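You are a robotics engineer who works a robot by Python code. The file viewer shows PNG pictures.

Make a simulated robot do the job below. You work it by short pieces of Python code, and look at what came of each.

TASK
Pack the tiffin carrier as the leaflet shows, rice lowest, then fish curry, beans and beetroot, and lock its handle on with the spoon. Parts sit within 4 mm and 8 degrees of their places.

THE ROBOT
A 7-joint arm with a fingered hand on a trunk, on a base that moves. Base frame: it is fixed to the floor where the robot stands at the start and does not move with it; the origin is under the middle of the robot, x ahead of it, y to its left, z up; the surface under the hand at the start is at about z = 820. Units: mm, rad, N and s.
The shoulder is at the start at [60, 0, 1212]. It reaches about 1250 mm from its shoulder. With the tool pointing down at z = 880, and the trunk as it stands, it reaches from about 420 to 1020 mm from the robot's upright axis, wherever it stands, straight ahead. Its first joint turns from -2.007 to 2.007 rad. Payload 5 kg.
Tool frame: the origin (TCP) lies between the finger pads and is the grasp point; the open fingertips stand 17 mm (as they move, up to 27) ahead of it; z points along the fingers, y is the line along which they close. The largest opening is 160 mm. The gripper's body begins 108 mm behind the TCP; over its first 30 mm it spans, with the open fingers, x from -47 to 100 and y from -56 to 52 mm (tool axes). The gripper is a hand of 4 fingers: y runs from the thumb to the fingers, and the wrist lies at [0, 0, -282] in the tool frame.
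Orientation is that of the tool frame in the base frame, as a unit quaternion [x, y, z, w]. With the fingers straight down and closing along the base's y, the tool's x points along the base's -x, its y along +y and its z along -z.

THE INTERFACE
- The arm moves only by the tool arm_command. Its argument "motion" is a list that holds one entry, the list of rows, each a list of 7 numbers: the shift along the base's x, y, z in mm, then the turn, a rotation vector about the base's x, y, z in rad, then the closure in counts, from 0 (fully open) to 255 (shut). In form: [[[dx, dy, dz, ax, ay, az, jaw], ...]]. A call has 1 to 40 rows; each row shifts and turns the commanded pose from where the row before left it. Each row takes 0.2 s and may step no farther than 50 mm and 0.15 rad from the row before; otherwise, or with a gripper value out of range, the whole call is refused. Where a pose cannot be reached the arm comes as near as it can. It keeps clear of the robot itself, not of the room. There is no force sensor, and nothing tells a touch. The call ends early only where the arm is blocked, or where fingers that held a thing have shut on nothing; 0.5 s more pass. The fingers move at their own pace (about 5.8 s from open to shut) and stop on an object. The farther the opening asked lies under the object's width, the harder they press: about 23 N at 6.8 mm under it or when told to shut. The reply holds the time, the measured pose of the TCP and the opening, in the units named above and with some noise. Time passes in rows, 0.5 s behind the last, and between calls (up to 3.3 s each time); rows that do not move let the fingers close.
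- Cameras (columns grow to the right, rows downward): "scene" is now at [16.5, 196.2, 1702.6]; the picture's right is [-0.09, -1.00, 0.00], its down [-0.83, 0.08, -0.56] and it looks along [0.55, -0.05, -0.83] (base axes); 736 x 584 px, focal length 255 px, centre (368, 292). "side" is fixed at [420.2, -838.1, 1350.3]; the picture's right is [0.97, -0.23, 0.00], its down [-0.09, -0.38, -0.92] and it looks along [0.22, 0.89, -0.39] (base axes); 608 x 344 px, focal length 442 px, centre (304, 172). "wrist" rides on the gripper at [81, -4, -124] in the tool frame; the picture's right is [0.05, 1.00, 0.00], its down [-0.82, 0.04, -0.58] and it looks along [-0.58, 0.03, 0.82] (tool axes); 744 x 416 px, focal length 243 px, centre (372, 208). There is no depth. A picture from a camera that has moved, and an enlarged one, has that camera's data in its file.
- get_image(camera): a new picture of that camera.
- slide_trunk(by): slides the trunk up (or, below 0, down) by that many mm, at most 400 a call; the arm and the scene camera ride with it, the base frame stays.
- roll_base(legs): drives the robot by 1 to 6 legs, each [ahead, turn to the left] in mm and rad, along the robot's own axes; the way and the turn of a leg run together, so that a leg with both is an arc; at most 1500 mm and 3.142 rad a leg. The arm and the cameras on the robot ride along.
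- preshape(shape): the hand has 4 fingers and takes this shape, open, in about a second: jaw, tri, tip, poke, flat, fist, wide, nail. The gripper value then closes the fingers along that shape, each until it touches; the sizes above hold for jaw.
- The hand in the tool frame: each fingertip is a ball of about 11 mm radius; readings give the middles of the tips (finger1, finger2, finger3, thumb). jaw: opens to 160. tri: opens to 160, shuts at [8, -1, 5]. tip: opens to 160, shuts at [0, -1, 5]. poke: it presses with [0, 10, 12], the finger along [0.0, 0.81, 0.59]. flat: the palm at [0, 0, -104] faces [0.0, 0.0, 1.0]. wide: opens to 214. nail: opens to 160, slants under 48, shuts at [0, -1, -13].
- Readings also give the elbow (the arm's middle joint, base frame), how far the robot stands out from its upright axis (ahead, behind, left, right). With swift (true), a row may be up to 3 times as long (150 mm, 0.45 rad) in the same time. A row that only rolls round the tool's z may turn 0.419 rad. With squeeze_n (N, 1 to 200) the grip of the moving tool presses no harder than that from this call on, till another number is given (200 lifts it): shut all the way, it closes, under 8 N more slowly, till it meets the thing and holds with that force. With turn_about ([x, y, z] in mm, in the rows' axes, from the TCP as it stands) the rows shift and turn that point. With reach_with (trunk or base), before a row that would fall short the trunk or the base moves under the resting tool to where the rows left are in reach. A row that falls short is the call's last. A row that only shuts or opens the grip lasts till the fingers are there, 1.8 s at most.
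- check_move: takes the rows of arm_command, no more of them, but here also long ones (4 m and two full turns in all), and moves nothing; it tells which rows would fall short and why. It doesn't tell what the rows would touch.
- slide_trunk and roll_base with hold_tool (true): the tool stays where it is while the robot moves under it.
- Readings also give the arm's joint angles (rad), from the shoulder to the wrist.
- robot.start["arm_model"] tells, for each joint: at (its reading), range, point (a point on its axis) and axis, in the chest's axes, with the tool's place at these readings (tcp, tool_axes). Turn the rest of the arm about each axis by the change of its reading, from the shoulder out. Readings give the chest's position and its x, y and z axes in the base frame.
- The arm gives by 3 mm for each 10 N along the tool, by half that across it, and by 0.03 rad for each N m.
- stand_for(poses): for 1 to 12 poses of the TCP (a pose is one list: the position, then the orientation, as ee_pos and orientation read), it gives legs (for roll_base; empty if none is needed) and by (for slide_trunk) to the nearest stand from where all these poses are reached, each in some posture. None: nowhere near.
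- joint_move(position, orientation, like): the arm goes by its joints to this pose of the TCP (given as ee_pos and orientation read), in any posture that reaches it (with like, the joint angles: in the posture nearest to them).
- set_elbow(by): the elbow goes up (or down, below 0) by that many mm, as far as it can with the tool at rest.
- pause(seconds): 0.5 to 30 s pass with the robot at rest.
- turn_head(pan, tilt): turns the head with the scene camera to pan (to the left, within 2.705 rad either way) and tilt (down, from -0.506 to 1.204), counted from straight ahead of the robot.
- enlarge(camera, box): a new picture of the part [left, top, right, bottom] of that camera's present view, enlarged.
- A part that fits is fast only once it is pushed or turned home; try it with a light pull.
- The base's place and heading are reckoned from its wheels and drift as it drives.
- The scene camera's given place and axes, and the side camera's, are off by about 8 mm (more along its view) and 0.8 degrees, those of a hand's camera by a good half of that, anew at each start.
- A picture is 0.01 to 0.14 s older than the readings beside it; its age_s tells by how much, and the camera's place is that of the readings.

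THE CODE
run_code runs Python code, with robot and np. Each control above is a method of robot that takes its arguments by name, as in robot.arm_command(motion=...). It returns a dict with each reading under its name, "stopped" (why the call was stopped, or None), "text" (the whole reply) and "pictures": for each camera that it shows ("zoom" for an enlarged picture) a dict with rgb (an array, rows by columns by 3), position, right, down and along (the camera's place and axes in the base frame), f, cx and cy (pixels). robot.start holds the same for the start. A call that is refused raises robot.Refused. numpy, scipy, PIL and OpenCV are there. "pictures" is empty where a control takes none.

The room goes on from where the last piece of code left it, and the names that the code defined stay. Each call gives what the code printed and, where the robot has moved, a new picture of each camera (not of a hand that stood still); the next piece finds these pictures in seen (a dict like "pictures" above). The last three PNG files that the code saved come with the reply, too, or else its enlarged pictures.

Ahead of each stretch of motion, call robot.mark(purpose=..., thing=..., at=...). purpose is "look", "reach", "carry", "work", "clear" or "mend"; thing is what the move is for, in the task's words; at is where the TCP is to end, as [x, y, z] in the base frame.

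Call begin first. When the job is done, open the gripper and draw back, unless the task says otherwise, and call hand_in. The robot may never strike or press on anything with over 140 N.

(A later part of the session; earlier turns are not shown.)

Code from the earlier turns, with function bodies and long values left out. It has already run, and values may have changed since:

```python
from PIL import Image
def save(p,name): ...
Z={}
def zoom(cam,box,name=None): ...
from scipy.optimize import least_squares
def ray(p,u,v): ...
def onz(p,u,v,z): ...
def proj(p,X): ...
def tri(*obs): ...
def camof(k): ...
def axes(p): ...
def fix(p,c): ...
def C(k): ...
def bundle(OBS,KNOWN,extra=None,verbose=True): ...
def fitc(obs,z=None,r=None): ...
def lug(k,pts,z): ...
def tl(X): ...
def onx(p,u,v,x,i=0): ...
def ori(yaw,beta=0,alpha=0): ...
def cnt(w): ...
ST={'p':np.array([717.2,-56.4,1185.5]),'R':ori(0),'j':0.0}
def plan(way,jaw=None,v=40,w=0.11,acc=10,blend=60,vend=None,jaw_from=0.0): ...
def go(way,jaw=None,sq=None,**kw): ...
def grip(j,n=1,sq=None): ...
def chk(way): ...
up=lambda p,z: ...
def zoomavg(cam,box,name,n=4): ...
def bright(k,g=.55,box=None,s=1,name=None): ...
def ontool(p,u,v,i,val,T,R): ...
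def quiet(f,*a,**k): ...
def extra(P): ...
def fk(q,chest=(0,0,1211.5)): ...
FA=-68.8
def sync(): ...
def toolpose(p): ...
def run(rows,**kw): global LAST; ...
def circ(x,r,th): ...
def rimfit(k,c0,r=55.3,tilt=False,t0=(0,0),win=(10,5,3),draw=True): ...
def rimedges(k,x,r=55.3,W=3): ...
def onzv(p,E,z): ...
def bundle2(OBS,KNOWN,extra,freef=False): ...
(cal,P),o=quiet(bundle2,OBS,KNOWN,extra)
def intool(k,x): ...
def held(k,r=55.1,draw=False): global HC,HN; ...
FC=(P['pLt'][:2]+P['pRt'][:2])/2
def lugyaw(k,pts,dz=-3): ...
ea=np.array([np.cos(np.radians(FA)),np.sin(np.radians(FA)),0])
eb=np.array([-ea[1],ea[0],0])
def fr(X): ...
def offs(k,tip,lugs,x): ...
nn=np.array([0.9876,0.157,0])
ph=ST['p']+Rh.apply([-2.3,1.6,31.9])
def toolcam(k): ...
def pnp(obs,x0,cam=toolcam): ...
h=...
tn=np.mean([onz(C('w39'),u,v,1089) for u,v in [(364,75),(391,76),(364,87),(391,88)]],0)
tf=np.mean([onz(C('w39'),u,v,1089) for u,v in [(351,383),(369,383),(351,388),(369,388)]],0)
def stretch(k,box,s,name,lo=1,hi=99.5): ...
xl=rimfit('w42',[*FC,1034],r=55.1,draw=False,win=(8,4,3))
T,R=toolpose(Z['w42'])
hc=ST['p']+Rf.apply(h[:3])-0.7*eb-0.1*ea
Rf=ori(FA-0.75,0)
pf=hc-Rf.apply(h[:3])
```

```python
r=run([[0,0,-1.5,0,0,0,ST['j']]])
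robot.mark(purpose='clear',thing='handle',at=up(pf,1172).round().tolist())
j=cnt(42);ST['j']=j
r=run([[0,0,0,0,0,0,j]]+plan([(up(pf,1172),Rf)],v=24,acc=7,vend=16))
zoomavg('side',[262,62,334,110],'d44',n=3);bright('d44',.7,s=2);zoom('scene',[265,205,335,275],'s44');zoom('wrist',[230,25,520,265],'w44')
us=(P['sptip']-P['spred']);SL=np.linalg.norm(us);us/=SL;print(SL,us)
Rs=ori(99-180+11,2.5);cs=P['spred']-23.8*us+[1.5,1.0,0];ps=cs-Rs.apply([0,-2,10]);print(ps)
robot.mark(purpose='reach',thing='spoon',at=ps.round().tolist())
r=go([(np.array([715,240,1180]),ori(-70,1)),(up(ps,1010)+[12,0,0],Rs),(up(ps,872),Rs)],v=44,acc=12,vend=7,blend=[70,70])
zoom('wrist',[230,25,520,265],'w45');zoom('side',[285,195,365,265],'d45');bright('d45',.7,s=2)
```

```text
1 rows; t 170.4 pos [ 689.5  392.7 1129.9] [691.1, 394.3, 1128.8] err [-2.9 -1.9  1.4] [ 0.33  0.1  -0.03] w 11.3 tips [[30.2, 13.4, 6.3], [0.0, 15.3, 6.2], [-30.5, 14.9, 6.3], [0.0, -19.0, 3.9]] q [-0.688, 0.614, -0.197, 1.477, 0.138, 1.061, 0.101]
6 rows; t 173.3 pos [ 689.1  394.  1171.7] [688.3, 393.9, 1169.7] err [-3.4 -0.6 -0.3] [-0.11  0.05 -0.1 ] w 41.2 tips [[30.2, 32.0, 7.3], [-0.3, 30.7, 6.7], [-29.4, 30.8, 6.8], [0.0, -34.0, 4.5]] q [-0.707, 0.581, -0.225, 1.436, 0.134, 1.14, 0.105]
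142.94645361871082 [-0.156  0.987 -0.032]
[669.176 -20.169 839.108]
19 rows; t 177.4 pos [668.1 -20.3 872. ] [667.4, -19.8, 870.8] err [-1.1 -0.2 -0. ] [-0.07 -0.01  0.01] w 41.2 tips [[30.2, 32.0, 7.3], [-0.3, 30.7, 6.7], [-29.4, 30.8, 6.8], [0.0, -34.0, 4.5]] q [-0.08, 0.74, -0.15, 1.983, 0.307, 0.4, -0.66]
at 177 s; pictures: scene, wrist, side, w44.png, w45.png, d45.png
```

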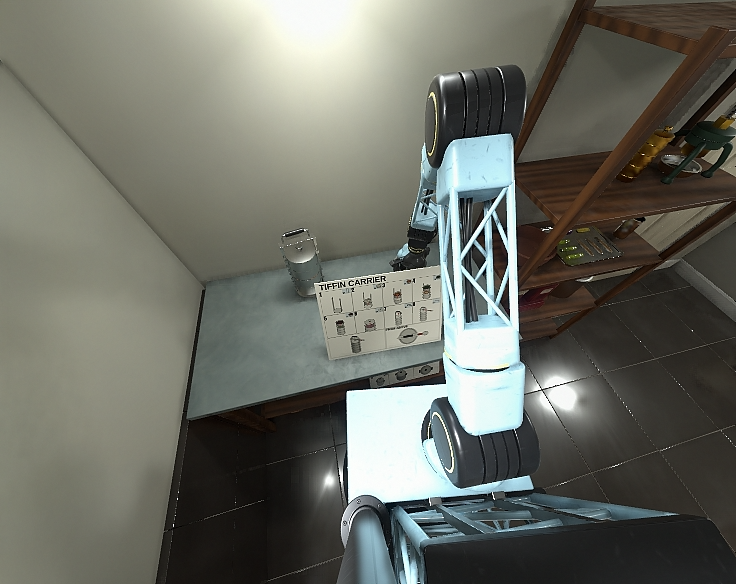

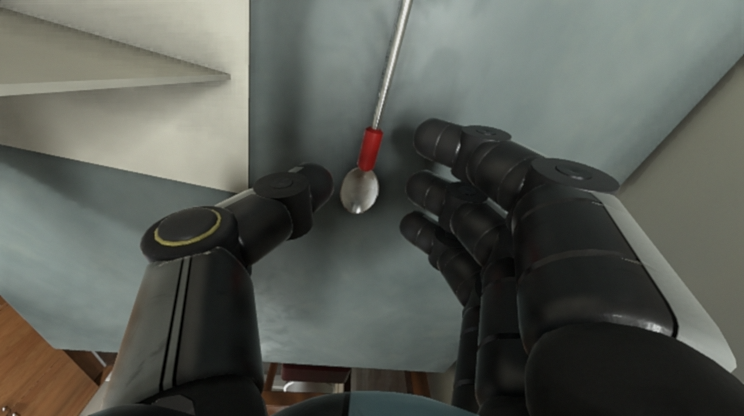

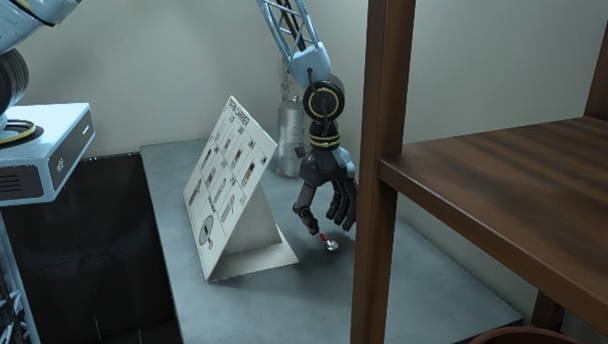

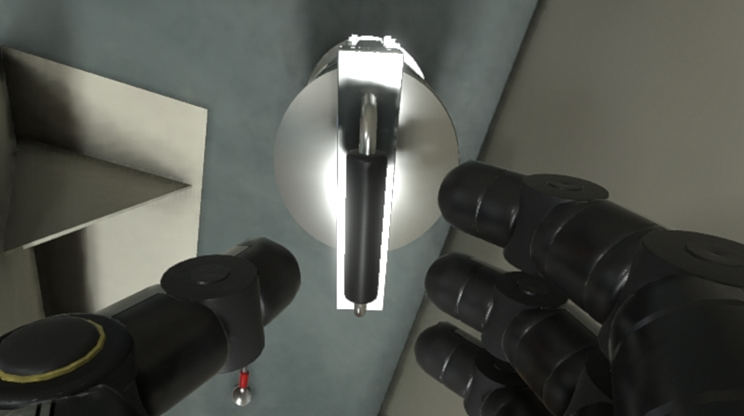

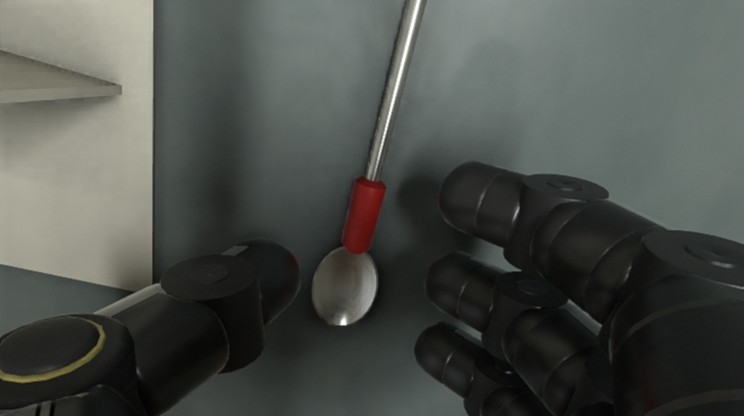

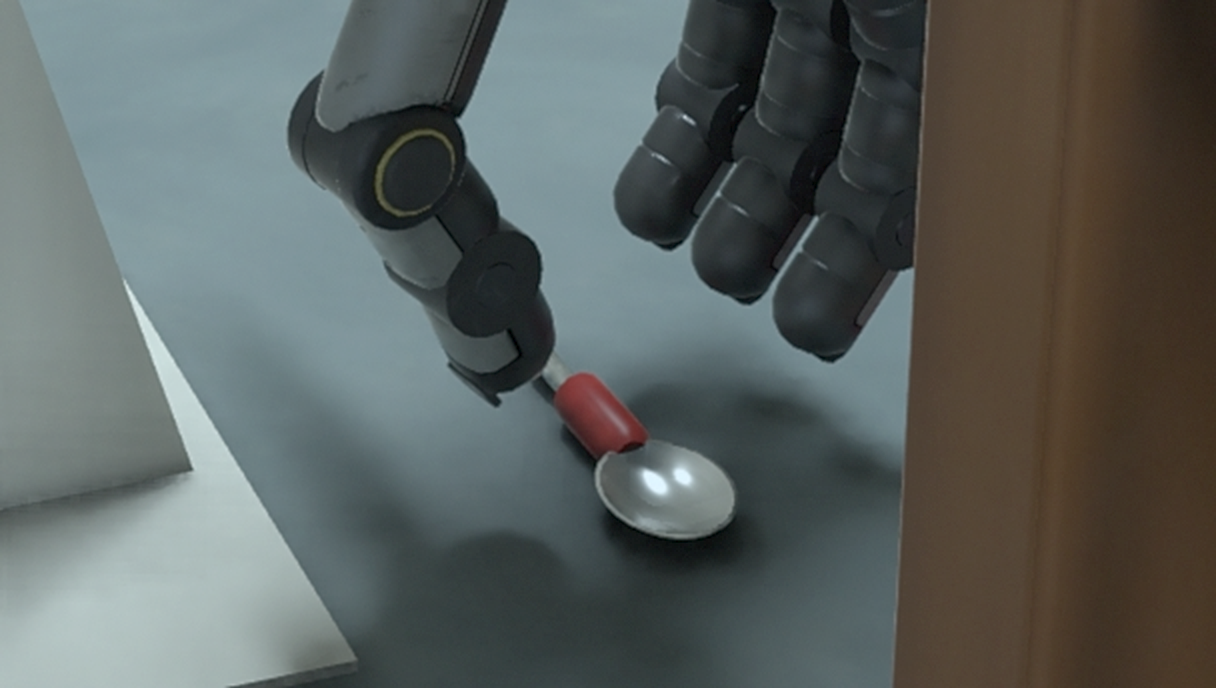

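```python
zoom('wrist',[280,118,456,218],'w45b');bright('w45b',.7,s=1.5);bright('d44',.7,s=2)
T,R=toolpose(Z['w45'])
print('bowl end',tri((C('w45'),338,326),(C('d45'),703/2,535/2)))
print('bowl ctr',tri((C('w45'),345,287),(C('d45'),666/2,489/2)))
print('collar ctr',tri((C('w45'),363.5,216),(C('d45'),602/2,417/2)))
print('fin',tri((C('w45'),122,94),(C('d45'),192/2,469/2)),'foot',tri((C('w45'),153,291),(C('d45'),357/2,660/2)))
print('f2',tri((C('w45'),459,286),(C('d45'),736/2,251/2)),'f3',tri((C('w45'),443,350),(C('d45'),818/2,310/2)),T+R.apply([0,31,6.7]),T+R.apply([-30,31,6.7]))
A=onz(C('w45'),371,182,829);B=onz(C('w45'),416,0,827);u2=(B-A);u2[2]=0;u2/=np.linalg.norm(u2);v2=np.array([u2[1],-u2[0],0]);print(A,np.degrees(np.arctan2(u2[1],u2[0])))
for uv in [(356,180),(387,185),(342,243),(368,250),(311,290),(379,280),(338,326),(405,0),(427,0),(322,260)]:
    X=onz(C('w45'),*uv,829.5 if uv[1]>0 else 827)-A;print(uv,round(X@u2,1),round(X@v2,1))
```

```text
bowl end (array([673.8, -66.6, 831. ]), [1.0, 1.0])
bowl ctr (array([670.4, -46.2, 830.2]), [0.1, 0.1])
collar ctr (array([665.1, -12.7, 829.6]), [0.0, 0.0])
fin (array([571. ,  -5.2, 824.7]), [0.3, 0.3]) foot (array([591. , -84.5, 823.3]), [0.1, 0.1])
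f2 (array([697.7, -10. , 867.8]), [0.9, 0.9]) f3 (array([707.6, -38.1, 866.7]), [0.4, 0.4]) [697.48   -9.639 866.651] [707.745 -37.829 866.686]
[662.627   0.887 829.   ] 99.19340743831391
(356, 180) -0.4 -5.9
(387, 185) 0.4 6.3
(342, 243) -27.4 -5.6
(368, 250) -28.1 5.8
(311, 290) -52.9 -14.4
(379, 280) -41.2 14.1
(338, 326) -70.0 1.5
(405, 0) 57.2 -3.4
(427, 0) 58.9 3.4
(322, 260) -37.0 -12.3
at 177 s; pictures: w45b.png, d44.png
```

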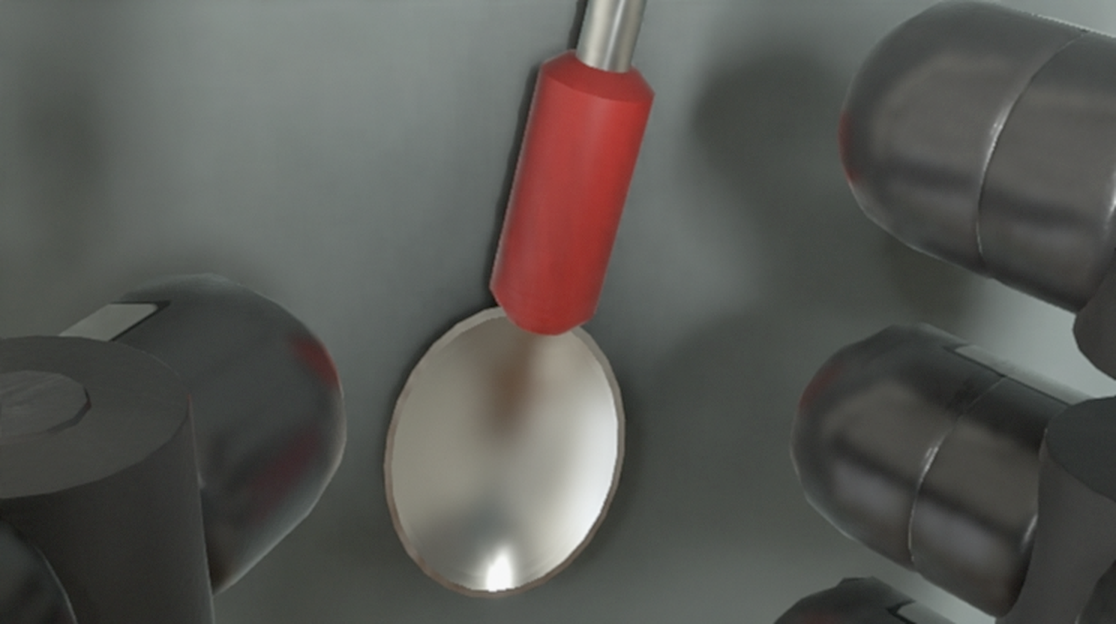

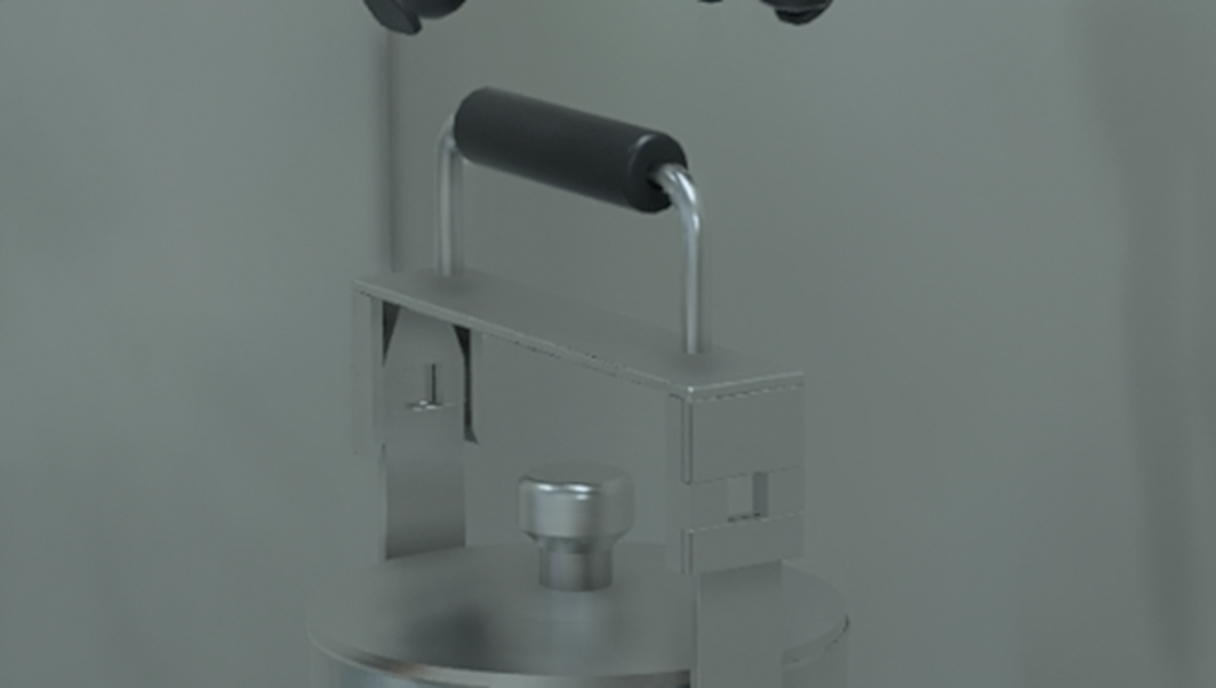

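```python
Rs=ori(99.2-180,2.0)
tgt=A-23.3*u2; ps=ST['p']+(tgt-T)-Rs.apply([0.5,-5.5,10.5]); ps[2]=ST['p'][2]-31.7;print(ps)
robot.mark(purpose='reach',thing='spoon',at=ps.round().tolist())
r=run(plan([(up(ps,850),Rs),(ps,Rs)],jaw=cnt(30),v=10,w=.06,acc=5,vend=3,blend=5)+[[0,0,0,0,0,0,cnt(1)]],squeeze_n=9)
zoom('wrist',[230,0,520,265],'w46')
robot.mark(purpose='carry',thing='spoon',at=[735,296,1079])
r=go([(ps+[0,0,10],Rs)],v=5,acc=3,vend=6)
zoom('wrist',[230,0,520,265],'w47');zoom('side',[285,195,365,265],'d47');bright('d47',.7,s=2)
```

```text
[672.566 -21.625 840.3  ]
8 rows; t 180.9 pos [668.9 -23.  841. ] [669.6, -23.1, 838.5] err [-3.7 -1.3  0.7] [ 0.1  -0.19 -0.01] w 7.9 tips [[30.1, 9.1, 6.1], [0.4, 9.6, 5.8], [-30.2, 15.7, 5.9], [0.2, -18.7, 4.5]] q [-0.099, 0.803, -0.175, 1.963, 0.38, 0.368, -0.534]
3 rows; t 182.0 pos [670.5 -22.4 849.7] [669.7, -22.6, 849.0] err [-2.  -0.8 -0.6] [ 0.13 -0.31 -0.09] w 2.3 tips [[30.1, 6.1, 5.7], [0.1, 8.5, 6.1], [-30.2, 12.1, 5.5], [-0.4, -15.4, 4.0]] q [-0.105, 0.785, -0.18, 1.967, 0.375, 0.38, -0.529]
at 182 s; pictures: scene, wrist, side, w46.png, w47.png, d47.png
```

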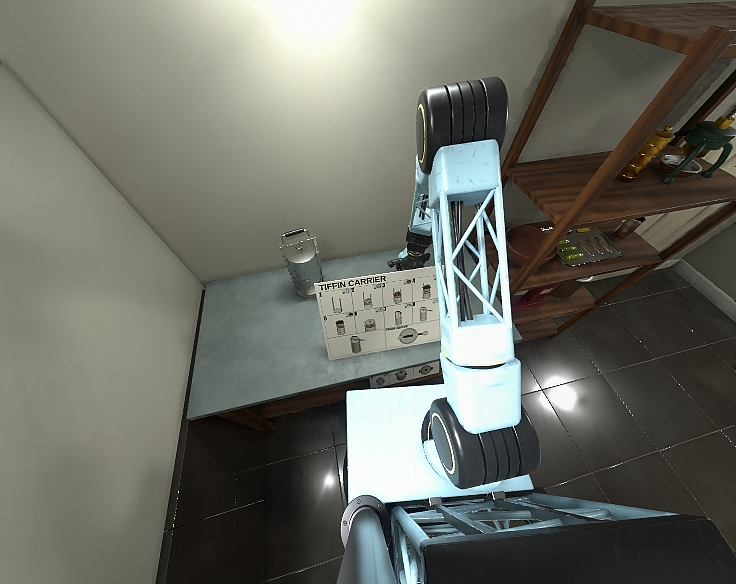

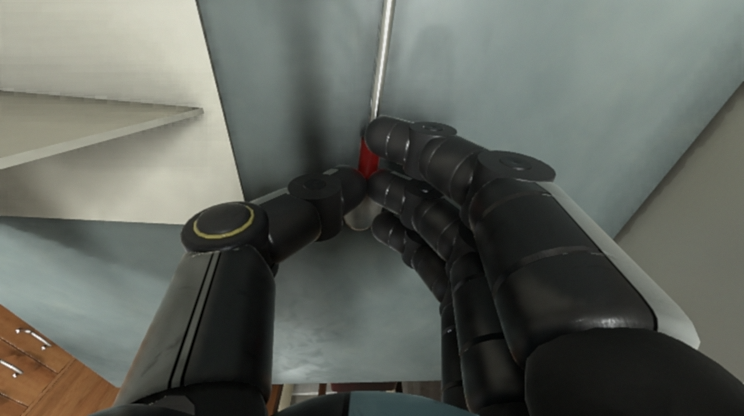

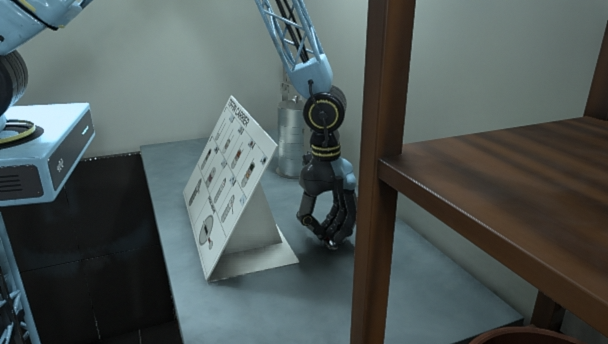

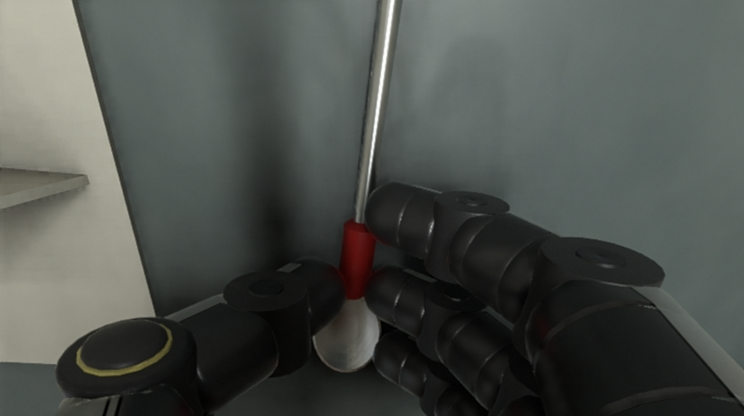

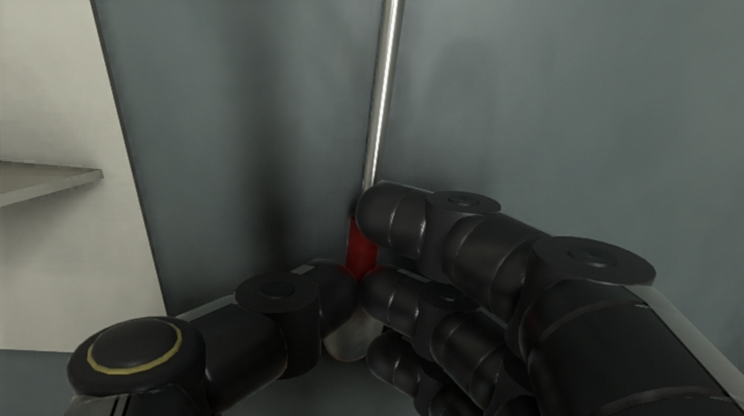

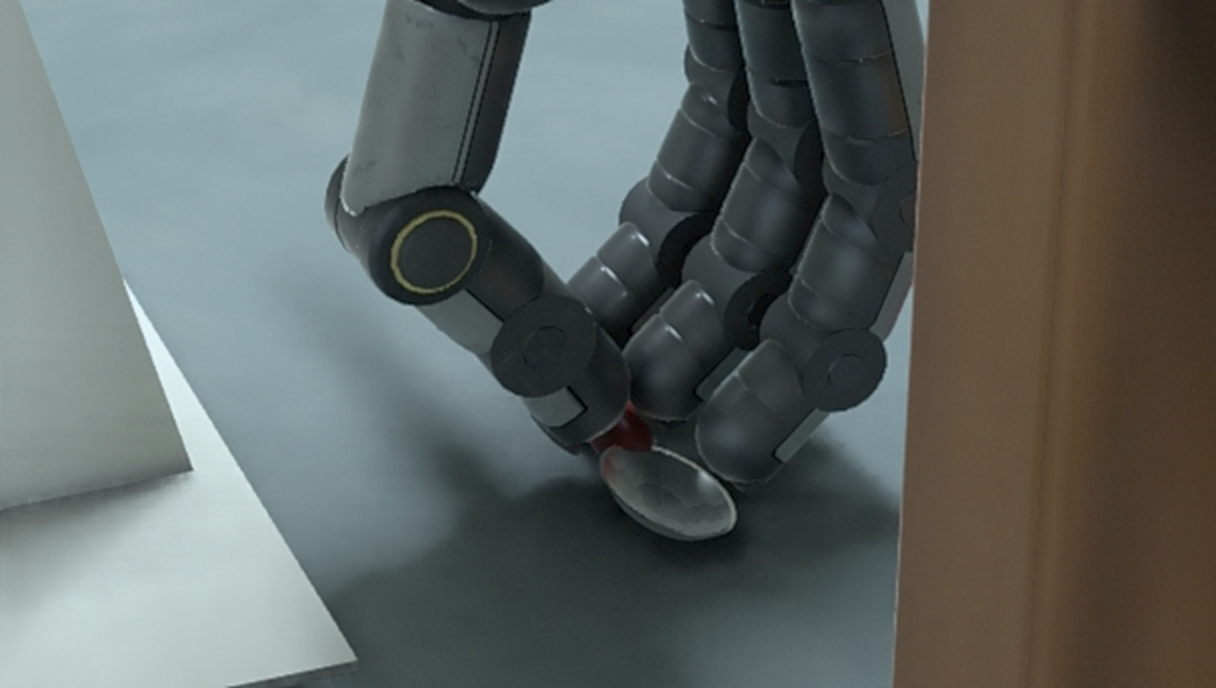

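```python
ps2=ps+[0,0,-3.5]
robot.mark(purpose='mend',thing='spoon',at=ps2.round().tolist())
j=cnt(34);ST['j']=j
r=run([[0,0,0,0,0,0,j]]+plan([(ps2,Rs)],v=5,acc=4,vend=2.5))
zoom('wrist',[230,0,520,265],'w48');zoom('side',[285,205,365,275],'d48');bright('d48',.6,s=2)
```

```text
6 rows; t 184.1 pos [670.7 -23.1 840.8] [671.0, -22.1, 839.2] err [-1.8 -1.4  4. ] [ 0.06  0.22 -0.05] w 34.9 tips [[29.6, 26.7, 6.4], [-0.3, 27.3, 6.4], [-29.6, 27.0, 6.0], [0.2, -29.1, 4.6]] q [-0.103, 0.806, -0.178, 1.955, 0.375, 0.379, -0.525]
at 184 s; pictures: scene, wrist, side, w48.png, d48.png
```

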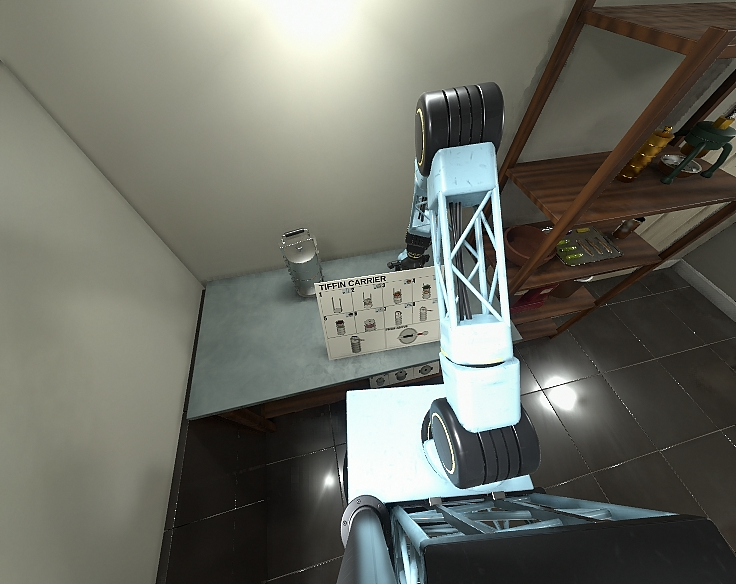

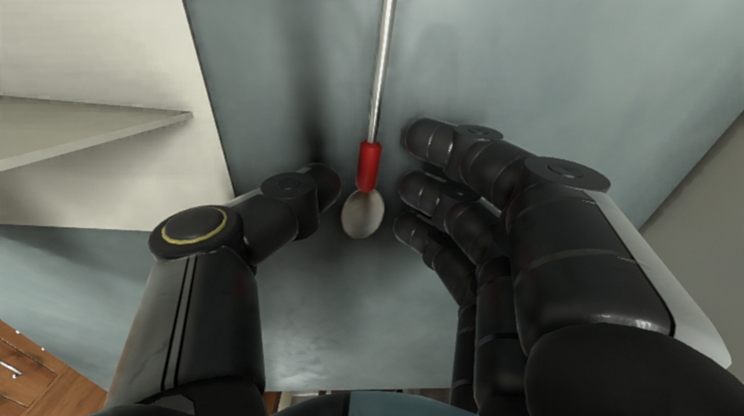

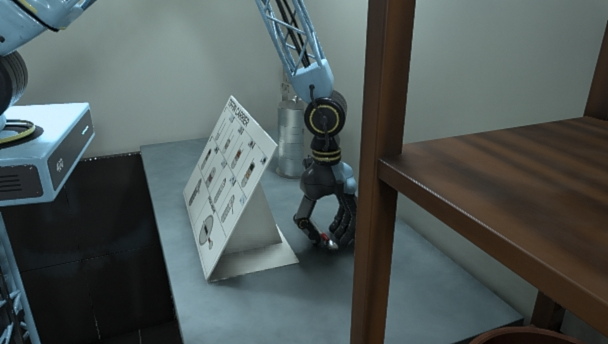

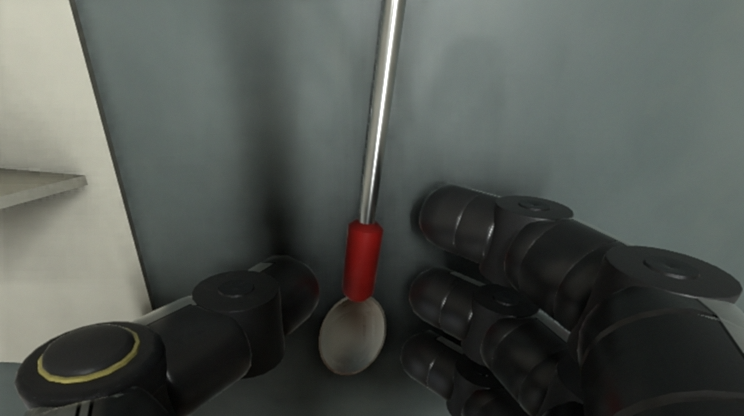

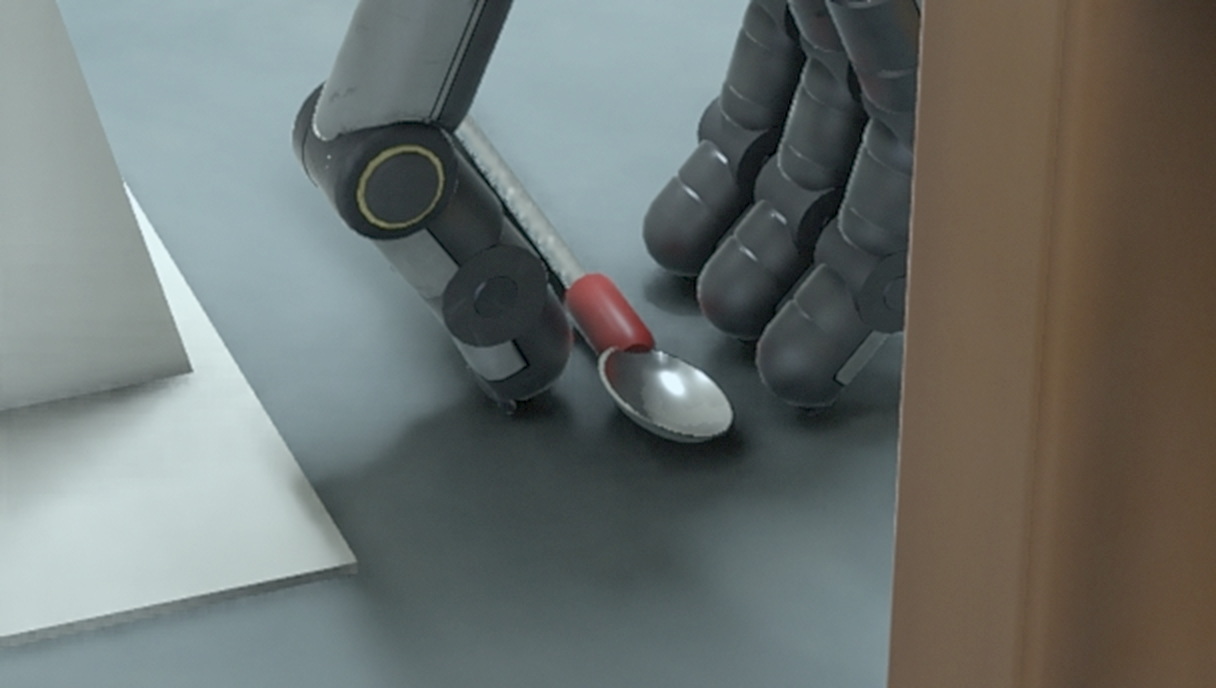

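```python
o1,d1=ray(C('d15'),481/2,100);o2,d2=ray(C('s_left'),170,66)
s=np.linalg.solve(np.array([d1[:2],-d2[:2]]).T,(o2-o1)[:2]);cn=o1+d1*s[0];print('room corner',cn,'n',cn@nn,'table edge n',P['tFR']@nn,P['tFL']@nn)
robot.mark(purpose='mend',thing='spoon',at=[665,-12,822])
r=go([(up(ps,855),Rs),(np.array([700,-14,885]),ori(-100,0))],v=22,acc=10,vend=12,blend=14)
r=robot.preshape(shape='nail');print(r['text']);ST['j']=0
zoom('side',[255,135,405,275],'d49');bright('d49',.6,s=2)
```

```text
room corner [740.568 875.824 907.601] n 868.889117482315 table edge n 873.0868114910294 870.3127271895519
6 rows; t 185.8 pos [697.4 -16.  884.2] [697.9, -14.6, 883.7] err [-2.6 -2.  -0.8] [ 0.19 -0.1  -0.18] w 33.2 tips [[29.6, 26.7, 6.4], [-0.3, 27.3, 6.4], [-29.6, 27.0, 6.0], [0.1, -29.8, 3.7]] q [-0.236, 0.787, -0.337, 1.874, 0.466, 0.555, -0.232]
clock: 186.7
ee_pos: [698.0, -15.2, 883.0]
orientation: [0.766, 0.643, 0.002, 0.001]
gripper_width: 159.4
shape: nail
fingertips: [[30.7, 115.5, -7.4], [-0.5, 89.0, 5.8], [-30.2, 116.1, -6.6], [0.0, -87.2, 6.1]]
joint angles: [-0.236, 0.787, -0.337, 1.874, 0.466, 0.553, -0.234]
elbow: [433.0, 76.9, 1536.4]
trunk travel left (down, up): [-568.0, 422.0]
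robot x, y, heading: [-0.8, 1.6, -0.0]
stands out: [833.0, 310.0, 350.0, 350.0]
chest position: [0.1, 0.6, 1212.2]
chest axes: [[1.0, 0.0, -0.0001], [0.0, 1.0, -0.0001], [0.0001, 0.0001, 1.0]]
head pan, tilt: [-0.093, 0.981]
at 187 s; pictures: scene, wrist, side, d49.png
```

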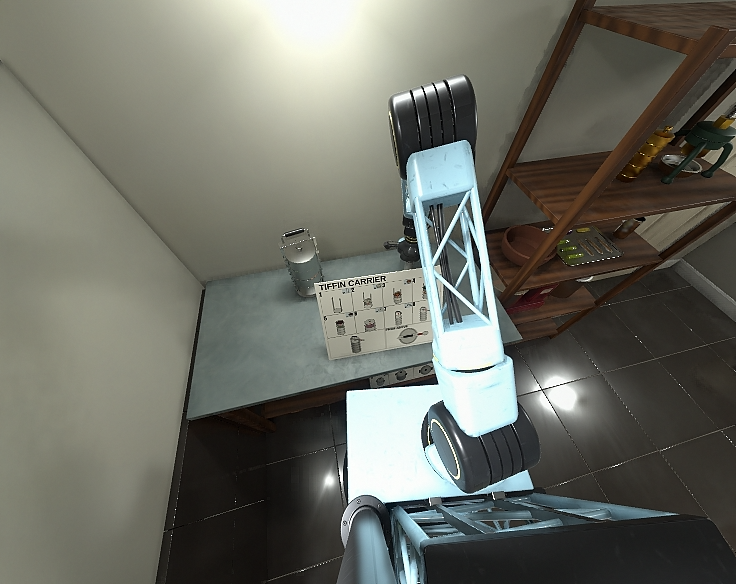

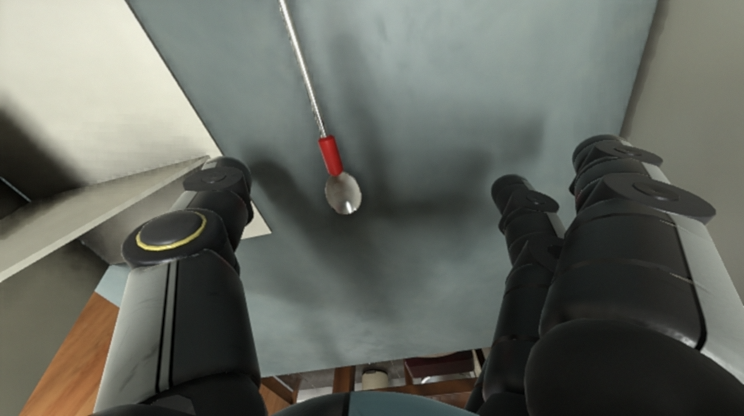

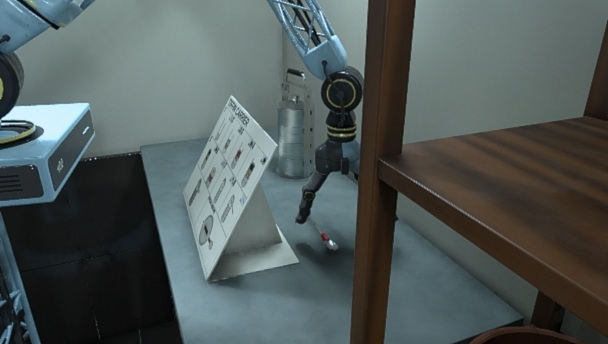

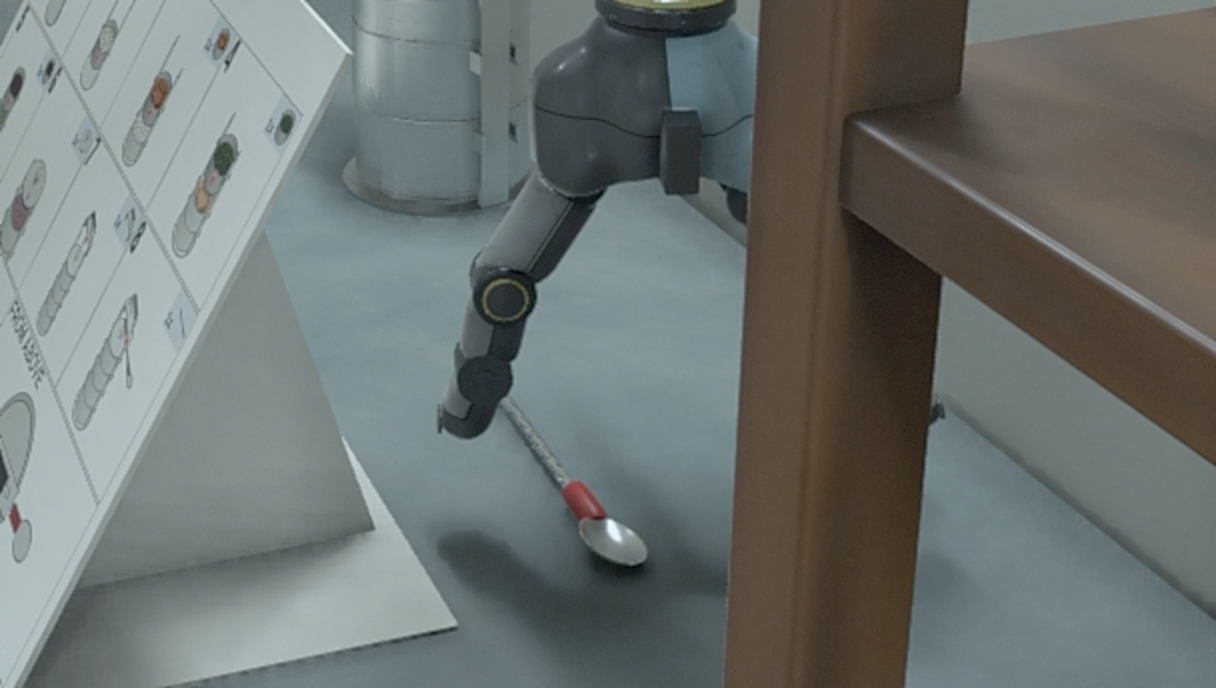

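```python
zoom('wrist',[250,90,450,240],'w49');zoom('side',[285,205,365,275],'d49b');bright('d49b',.6,s=2)
p_start=np.array([*FC,1057])+225*ea; p_end=np.array([*FC,1057])+76*ea
chk([(np.array([715,-10,885]),ori(-180,0)),(np.array([710,-5,880]),ori(-271,0)),(np.array([665,-12,822]),ori(-271,0)),(np.array([710,-5,900]),ori(-271,0)),(p_start,ori(-249,-10)),(p_end,ori(-249,-10))])
def ik(p,R,q0,fix3=None):
    def res(q):
        a,b=fk(q,(0,0,1212.5));return np.concatenate([a-p,300*(b*R.inv()).as_rotvec(),[30*(q[2]-(q0[2] if fix3 is None else fix3))]])
    return least_squares(res,q0).x
for q3 in (-0.3,-0.1,0.1,0.3):
    print(q3,ik(np.array([665,-12,822]),ori(-271,0),[0,.8,0,1.9,0,.4,2.7],q3).round(2),ik(p_start,ori(-249,-10),[-.3,.7,0,1.5,0,.9,2.9],q3).round(2),ik(p_end,ori(-249,-10),[-.5,.7,0,1.5,0,.9,3],q3).round(2))
```

```text
every row is in reach
fingertips at the last pose, as now bent (base frame): [[619.0, 254.0, 1043.0], [635.0, 292.0, 1034.0], [597.0, 310.0, 1044.0], [798.0, 354.0, 1065.0]]
-0.3 [-0.22  0.86 -0.3   1.94  0.57  0.43  2.65] [-0.47  0.6  -0.3   1.7   0.3   0.7   2.79] [-0.68  0.6  -0.3   1.71  0.24  0.69  3.05]
-0.1 [-0.06  0.83 -0.1   1.94  0.2   0.38  2.97] [-0.32  0.59 -0.1   1.7   0.12  0.68  2.93] [-0.54  0.58 -0.1   1.71  0.06  0.68  3.19]
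0.1 [ 0.1   0.83  0.1   1.94 -0.2   0.38  3.31] [-0.17  0.59  0.1   1.7  -0.06  0.68  3.07] [-0.39  0.58  0.1   1.71 -0.12  0.68  3.33]
0.3 [ 0.26  0.86  0.3   1.94 -0.57  0.43  3.63] [-0.03  0.6   0.3   1.7  -0.24  0.69  3.21] [-0.24  0.6   0.3   1.71 -0.29  0.7   3.47]
at 187 s; pictures: scene, wrist, side, w49.png, d49b.png
```

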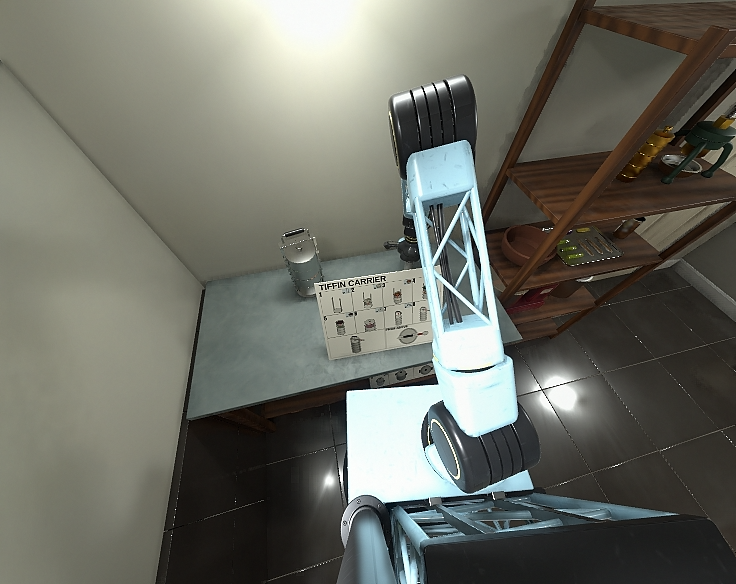

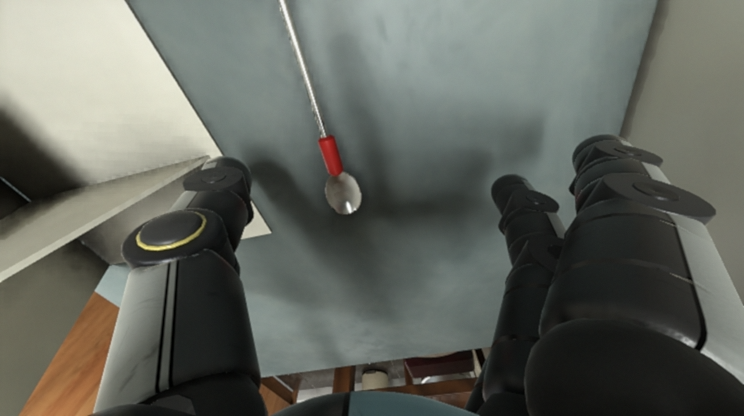

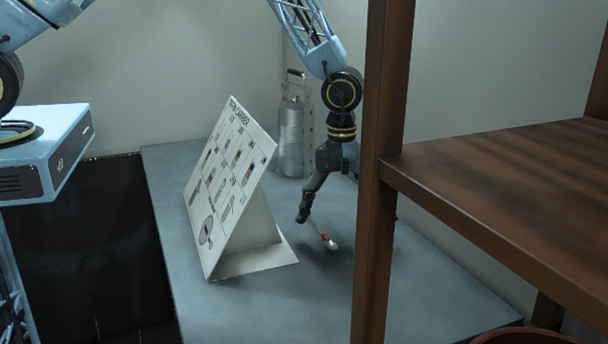

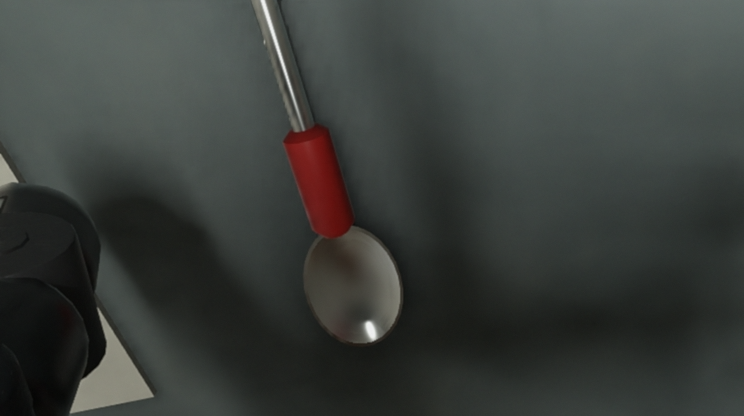

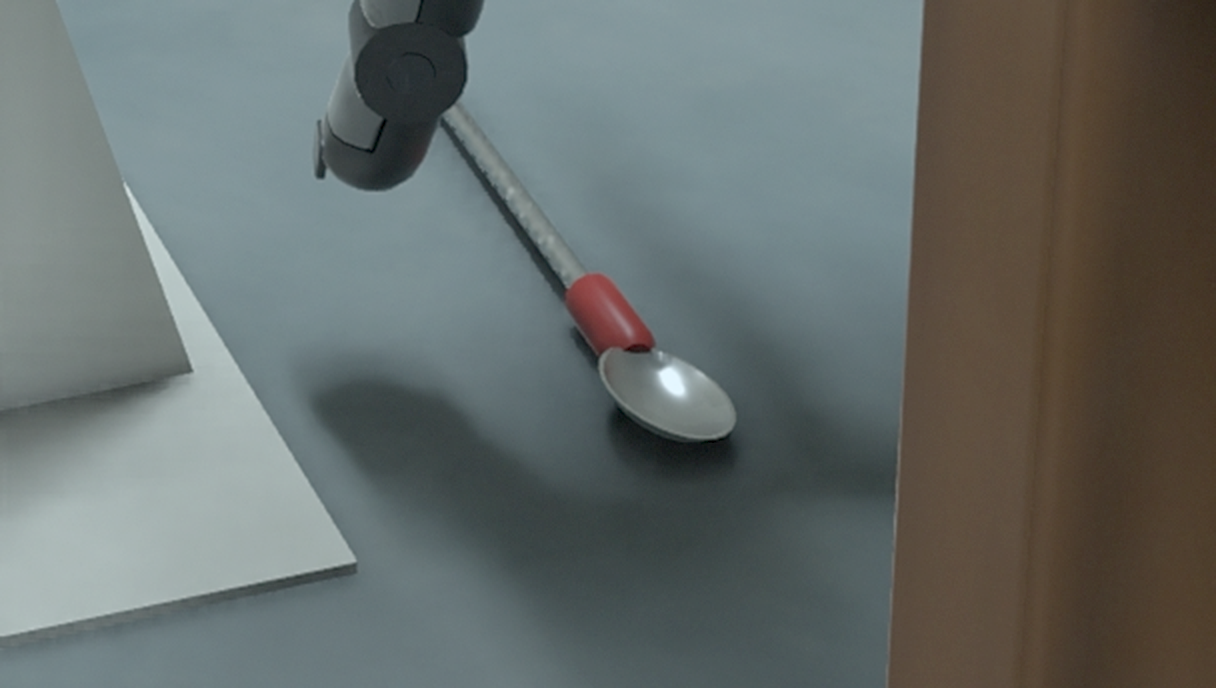

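```python
robot.mark(purpose='reach',thing='spoon',at=[666,-11,824])
r=go([(np.array([712,-6,882]),ori(-190,0)),(np.array([708,-8,872]),ori(-268,0)),(np.array([696,-9,862]),ori(-268,0))],jaw=cnt(26),v=30,w=.14,acc=9,vend=6,blend=[60,14])
print(r['elbow'])
zoom('side',[255,135,405,275],'d50');bright('d50',.6,s=2);zoom('wrist',[130,0,744,344],'w50')
```

```text
26 rows; t 192.3 pos [693.2 -11.1 860.9] [691.6, -9.2, 859.7] err [-2.8 -2.1 -1.1] [-0.01  0.08 -0.18] w 26.4 tips [[30.0, 122.5, -13.8], [-0.4, 23.2, -12.2], [-30.1, 124.3, -14.6], [0.1, -26.2, -13.3]] q [-0.644, 1.056, -0.901, 1.878, 1.148, 0.845, 2.22]
[436.6, 240.5, 1435.2]
at 192 s; pictures: scene, wrist, side, d50.png, w50.png
```

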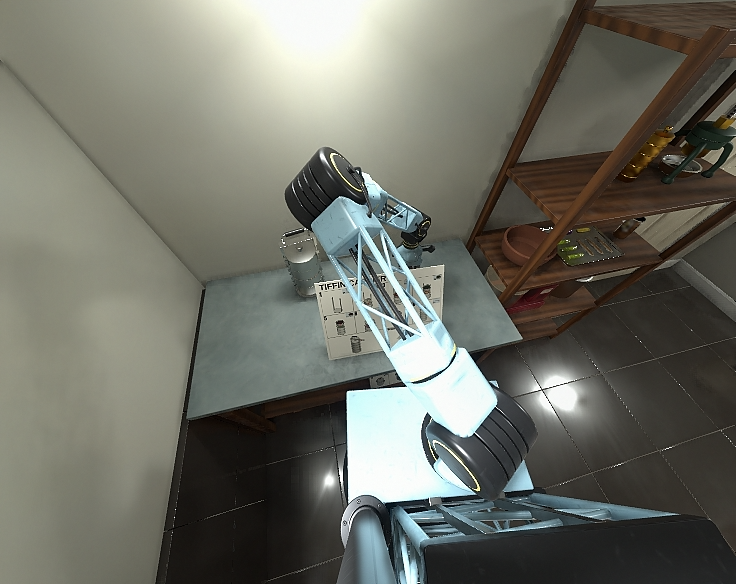

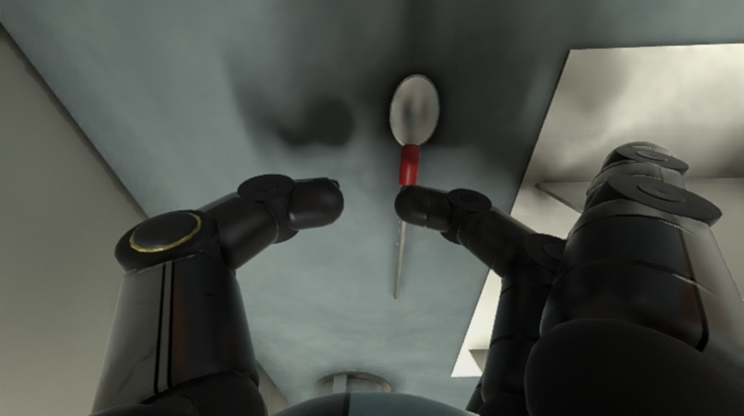

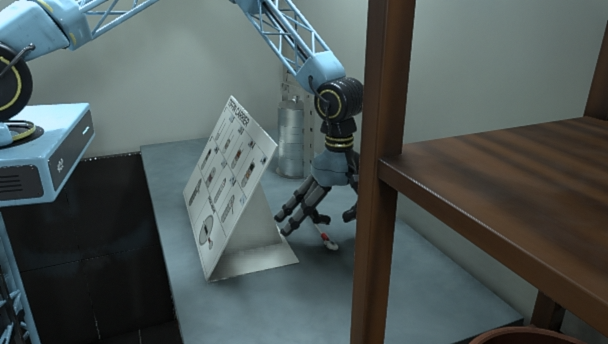

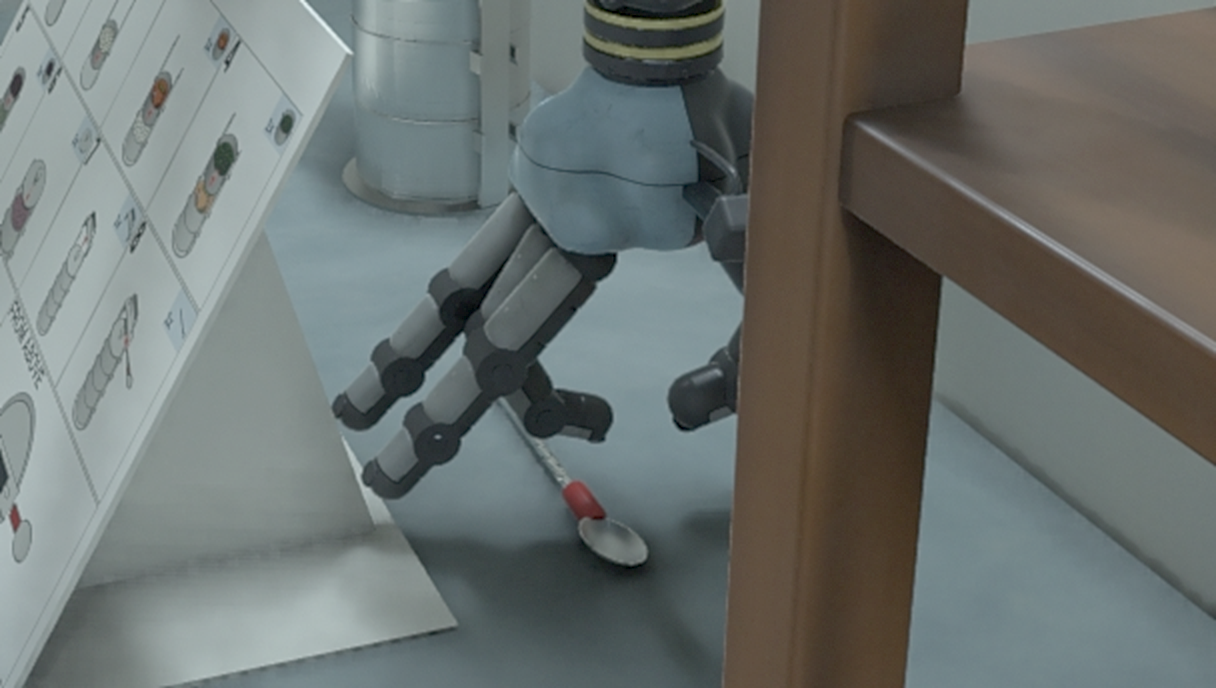

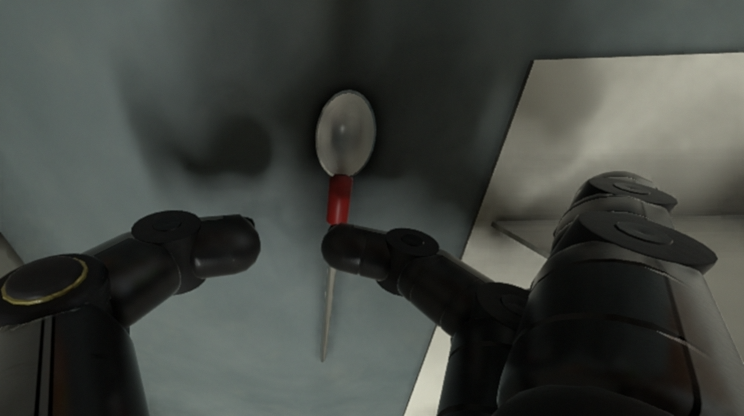

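```python
zoom('side',[300,200,372,248],'d50b');bright('d50b',.55,s=2);zoom('wrist',[290,130,470,240],'w50b');bright('w50b',.55,s=1.5)
T,R=toolpose(Z['w50'])
cc=tri((C('w50'),339.5,201),(C('d49b'),611/2,318/2));print(cc,R.inv().apply(cc[0]-T))
for n,uv,z in [('tip',(323,362),824.3),('bowl end',(350,89),831),('fin',(492,223),823.5)]: X=onz(C('w50'),*uv,z);print(n,X,R.inv().apply(X-T))
```

```text
(array([667.4, -13.8, 829.8]), [0.6, 0.6]) [ 1.883 25.785 31.133]
tip [654.429 142.834 824.3  ] [-155.085   33.78    36.627]
bowl end [673.059 -69.468 831.   ] [57.702 21.894 29.934]
fin [570.883  -4.831 823.5  ] [-10.14  121.961  37.568]
at 192 s; pictures: d50b.png, w50b.png
```

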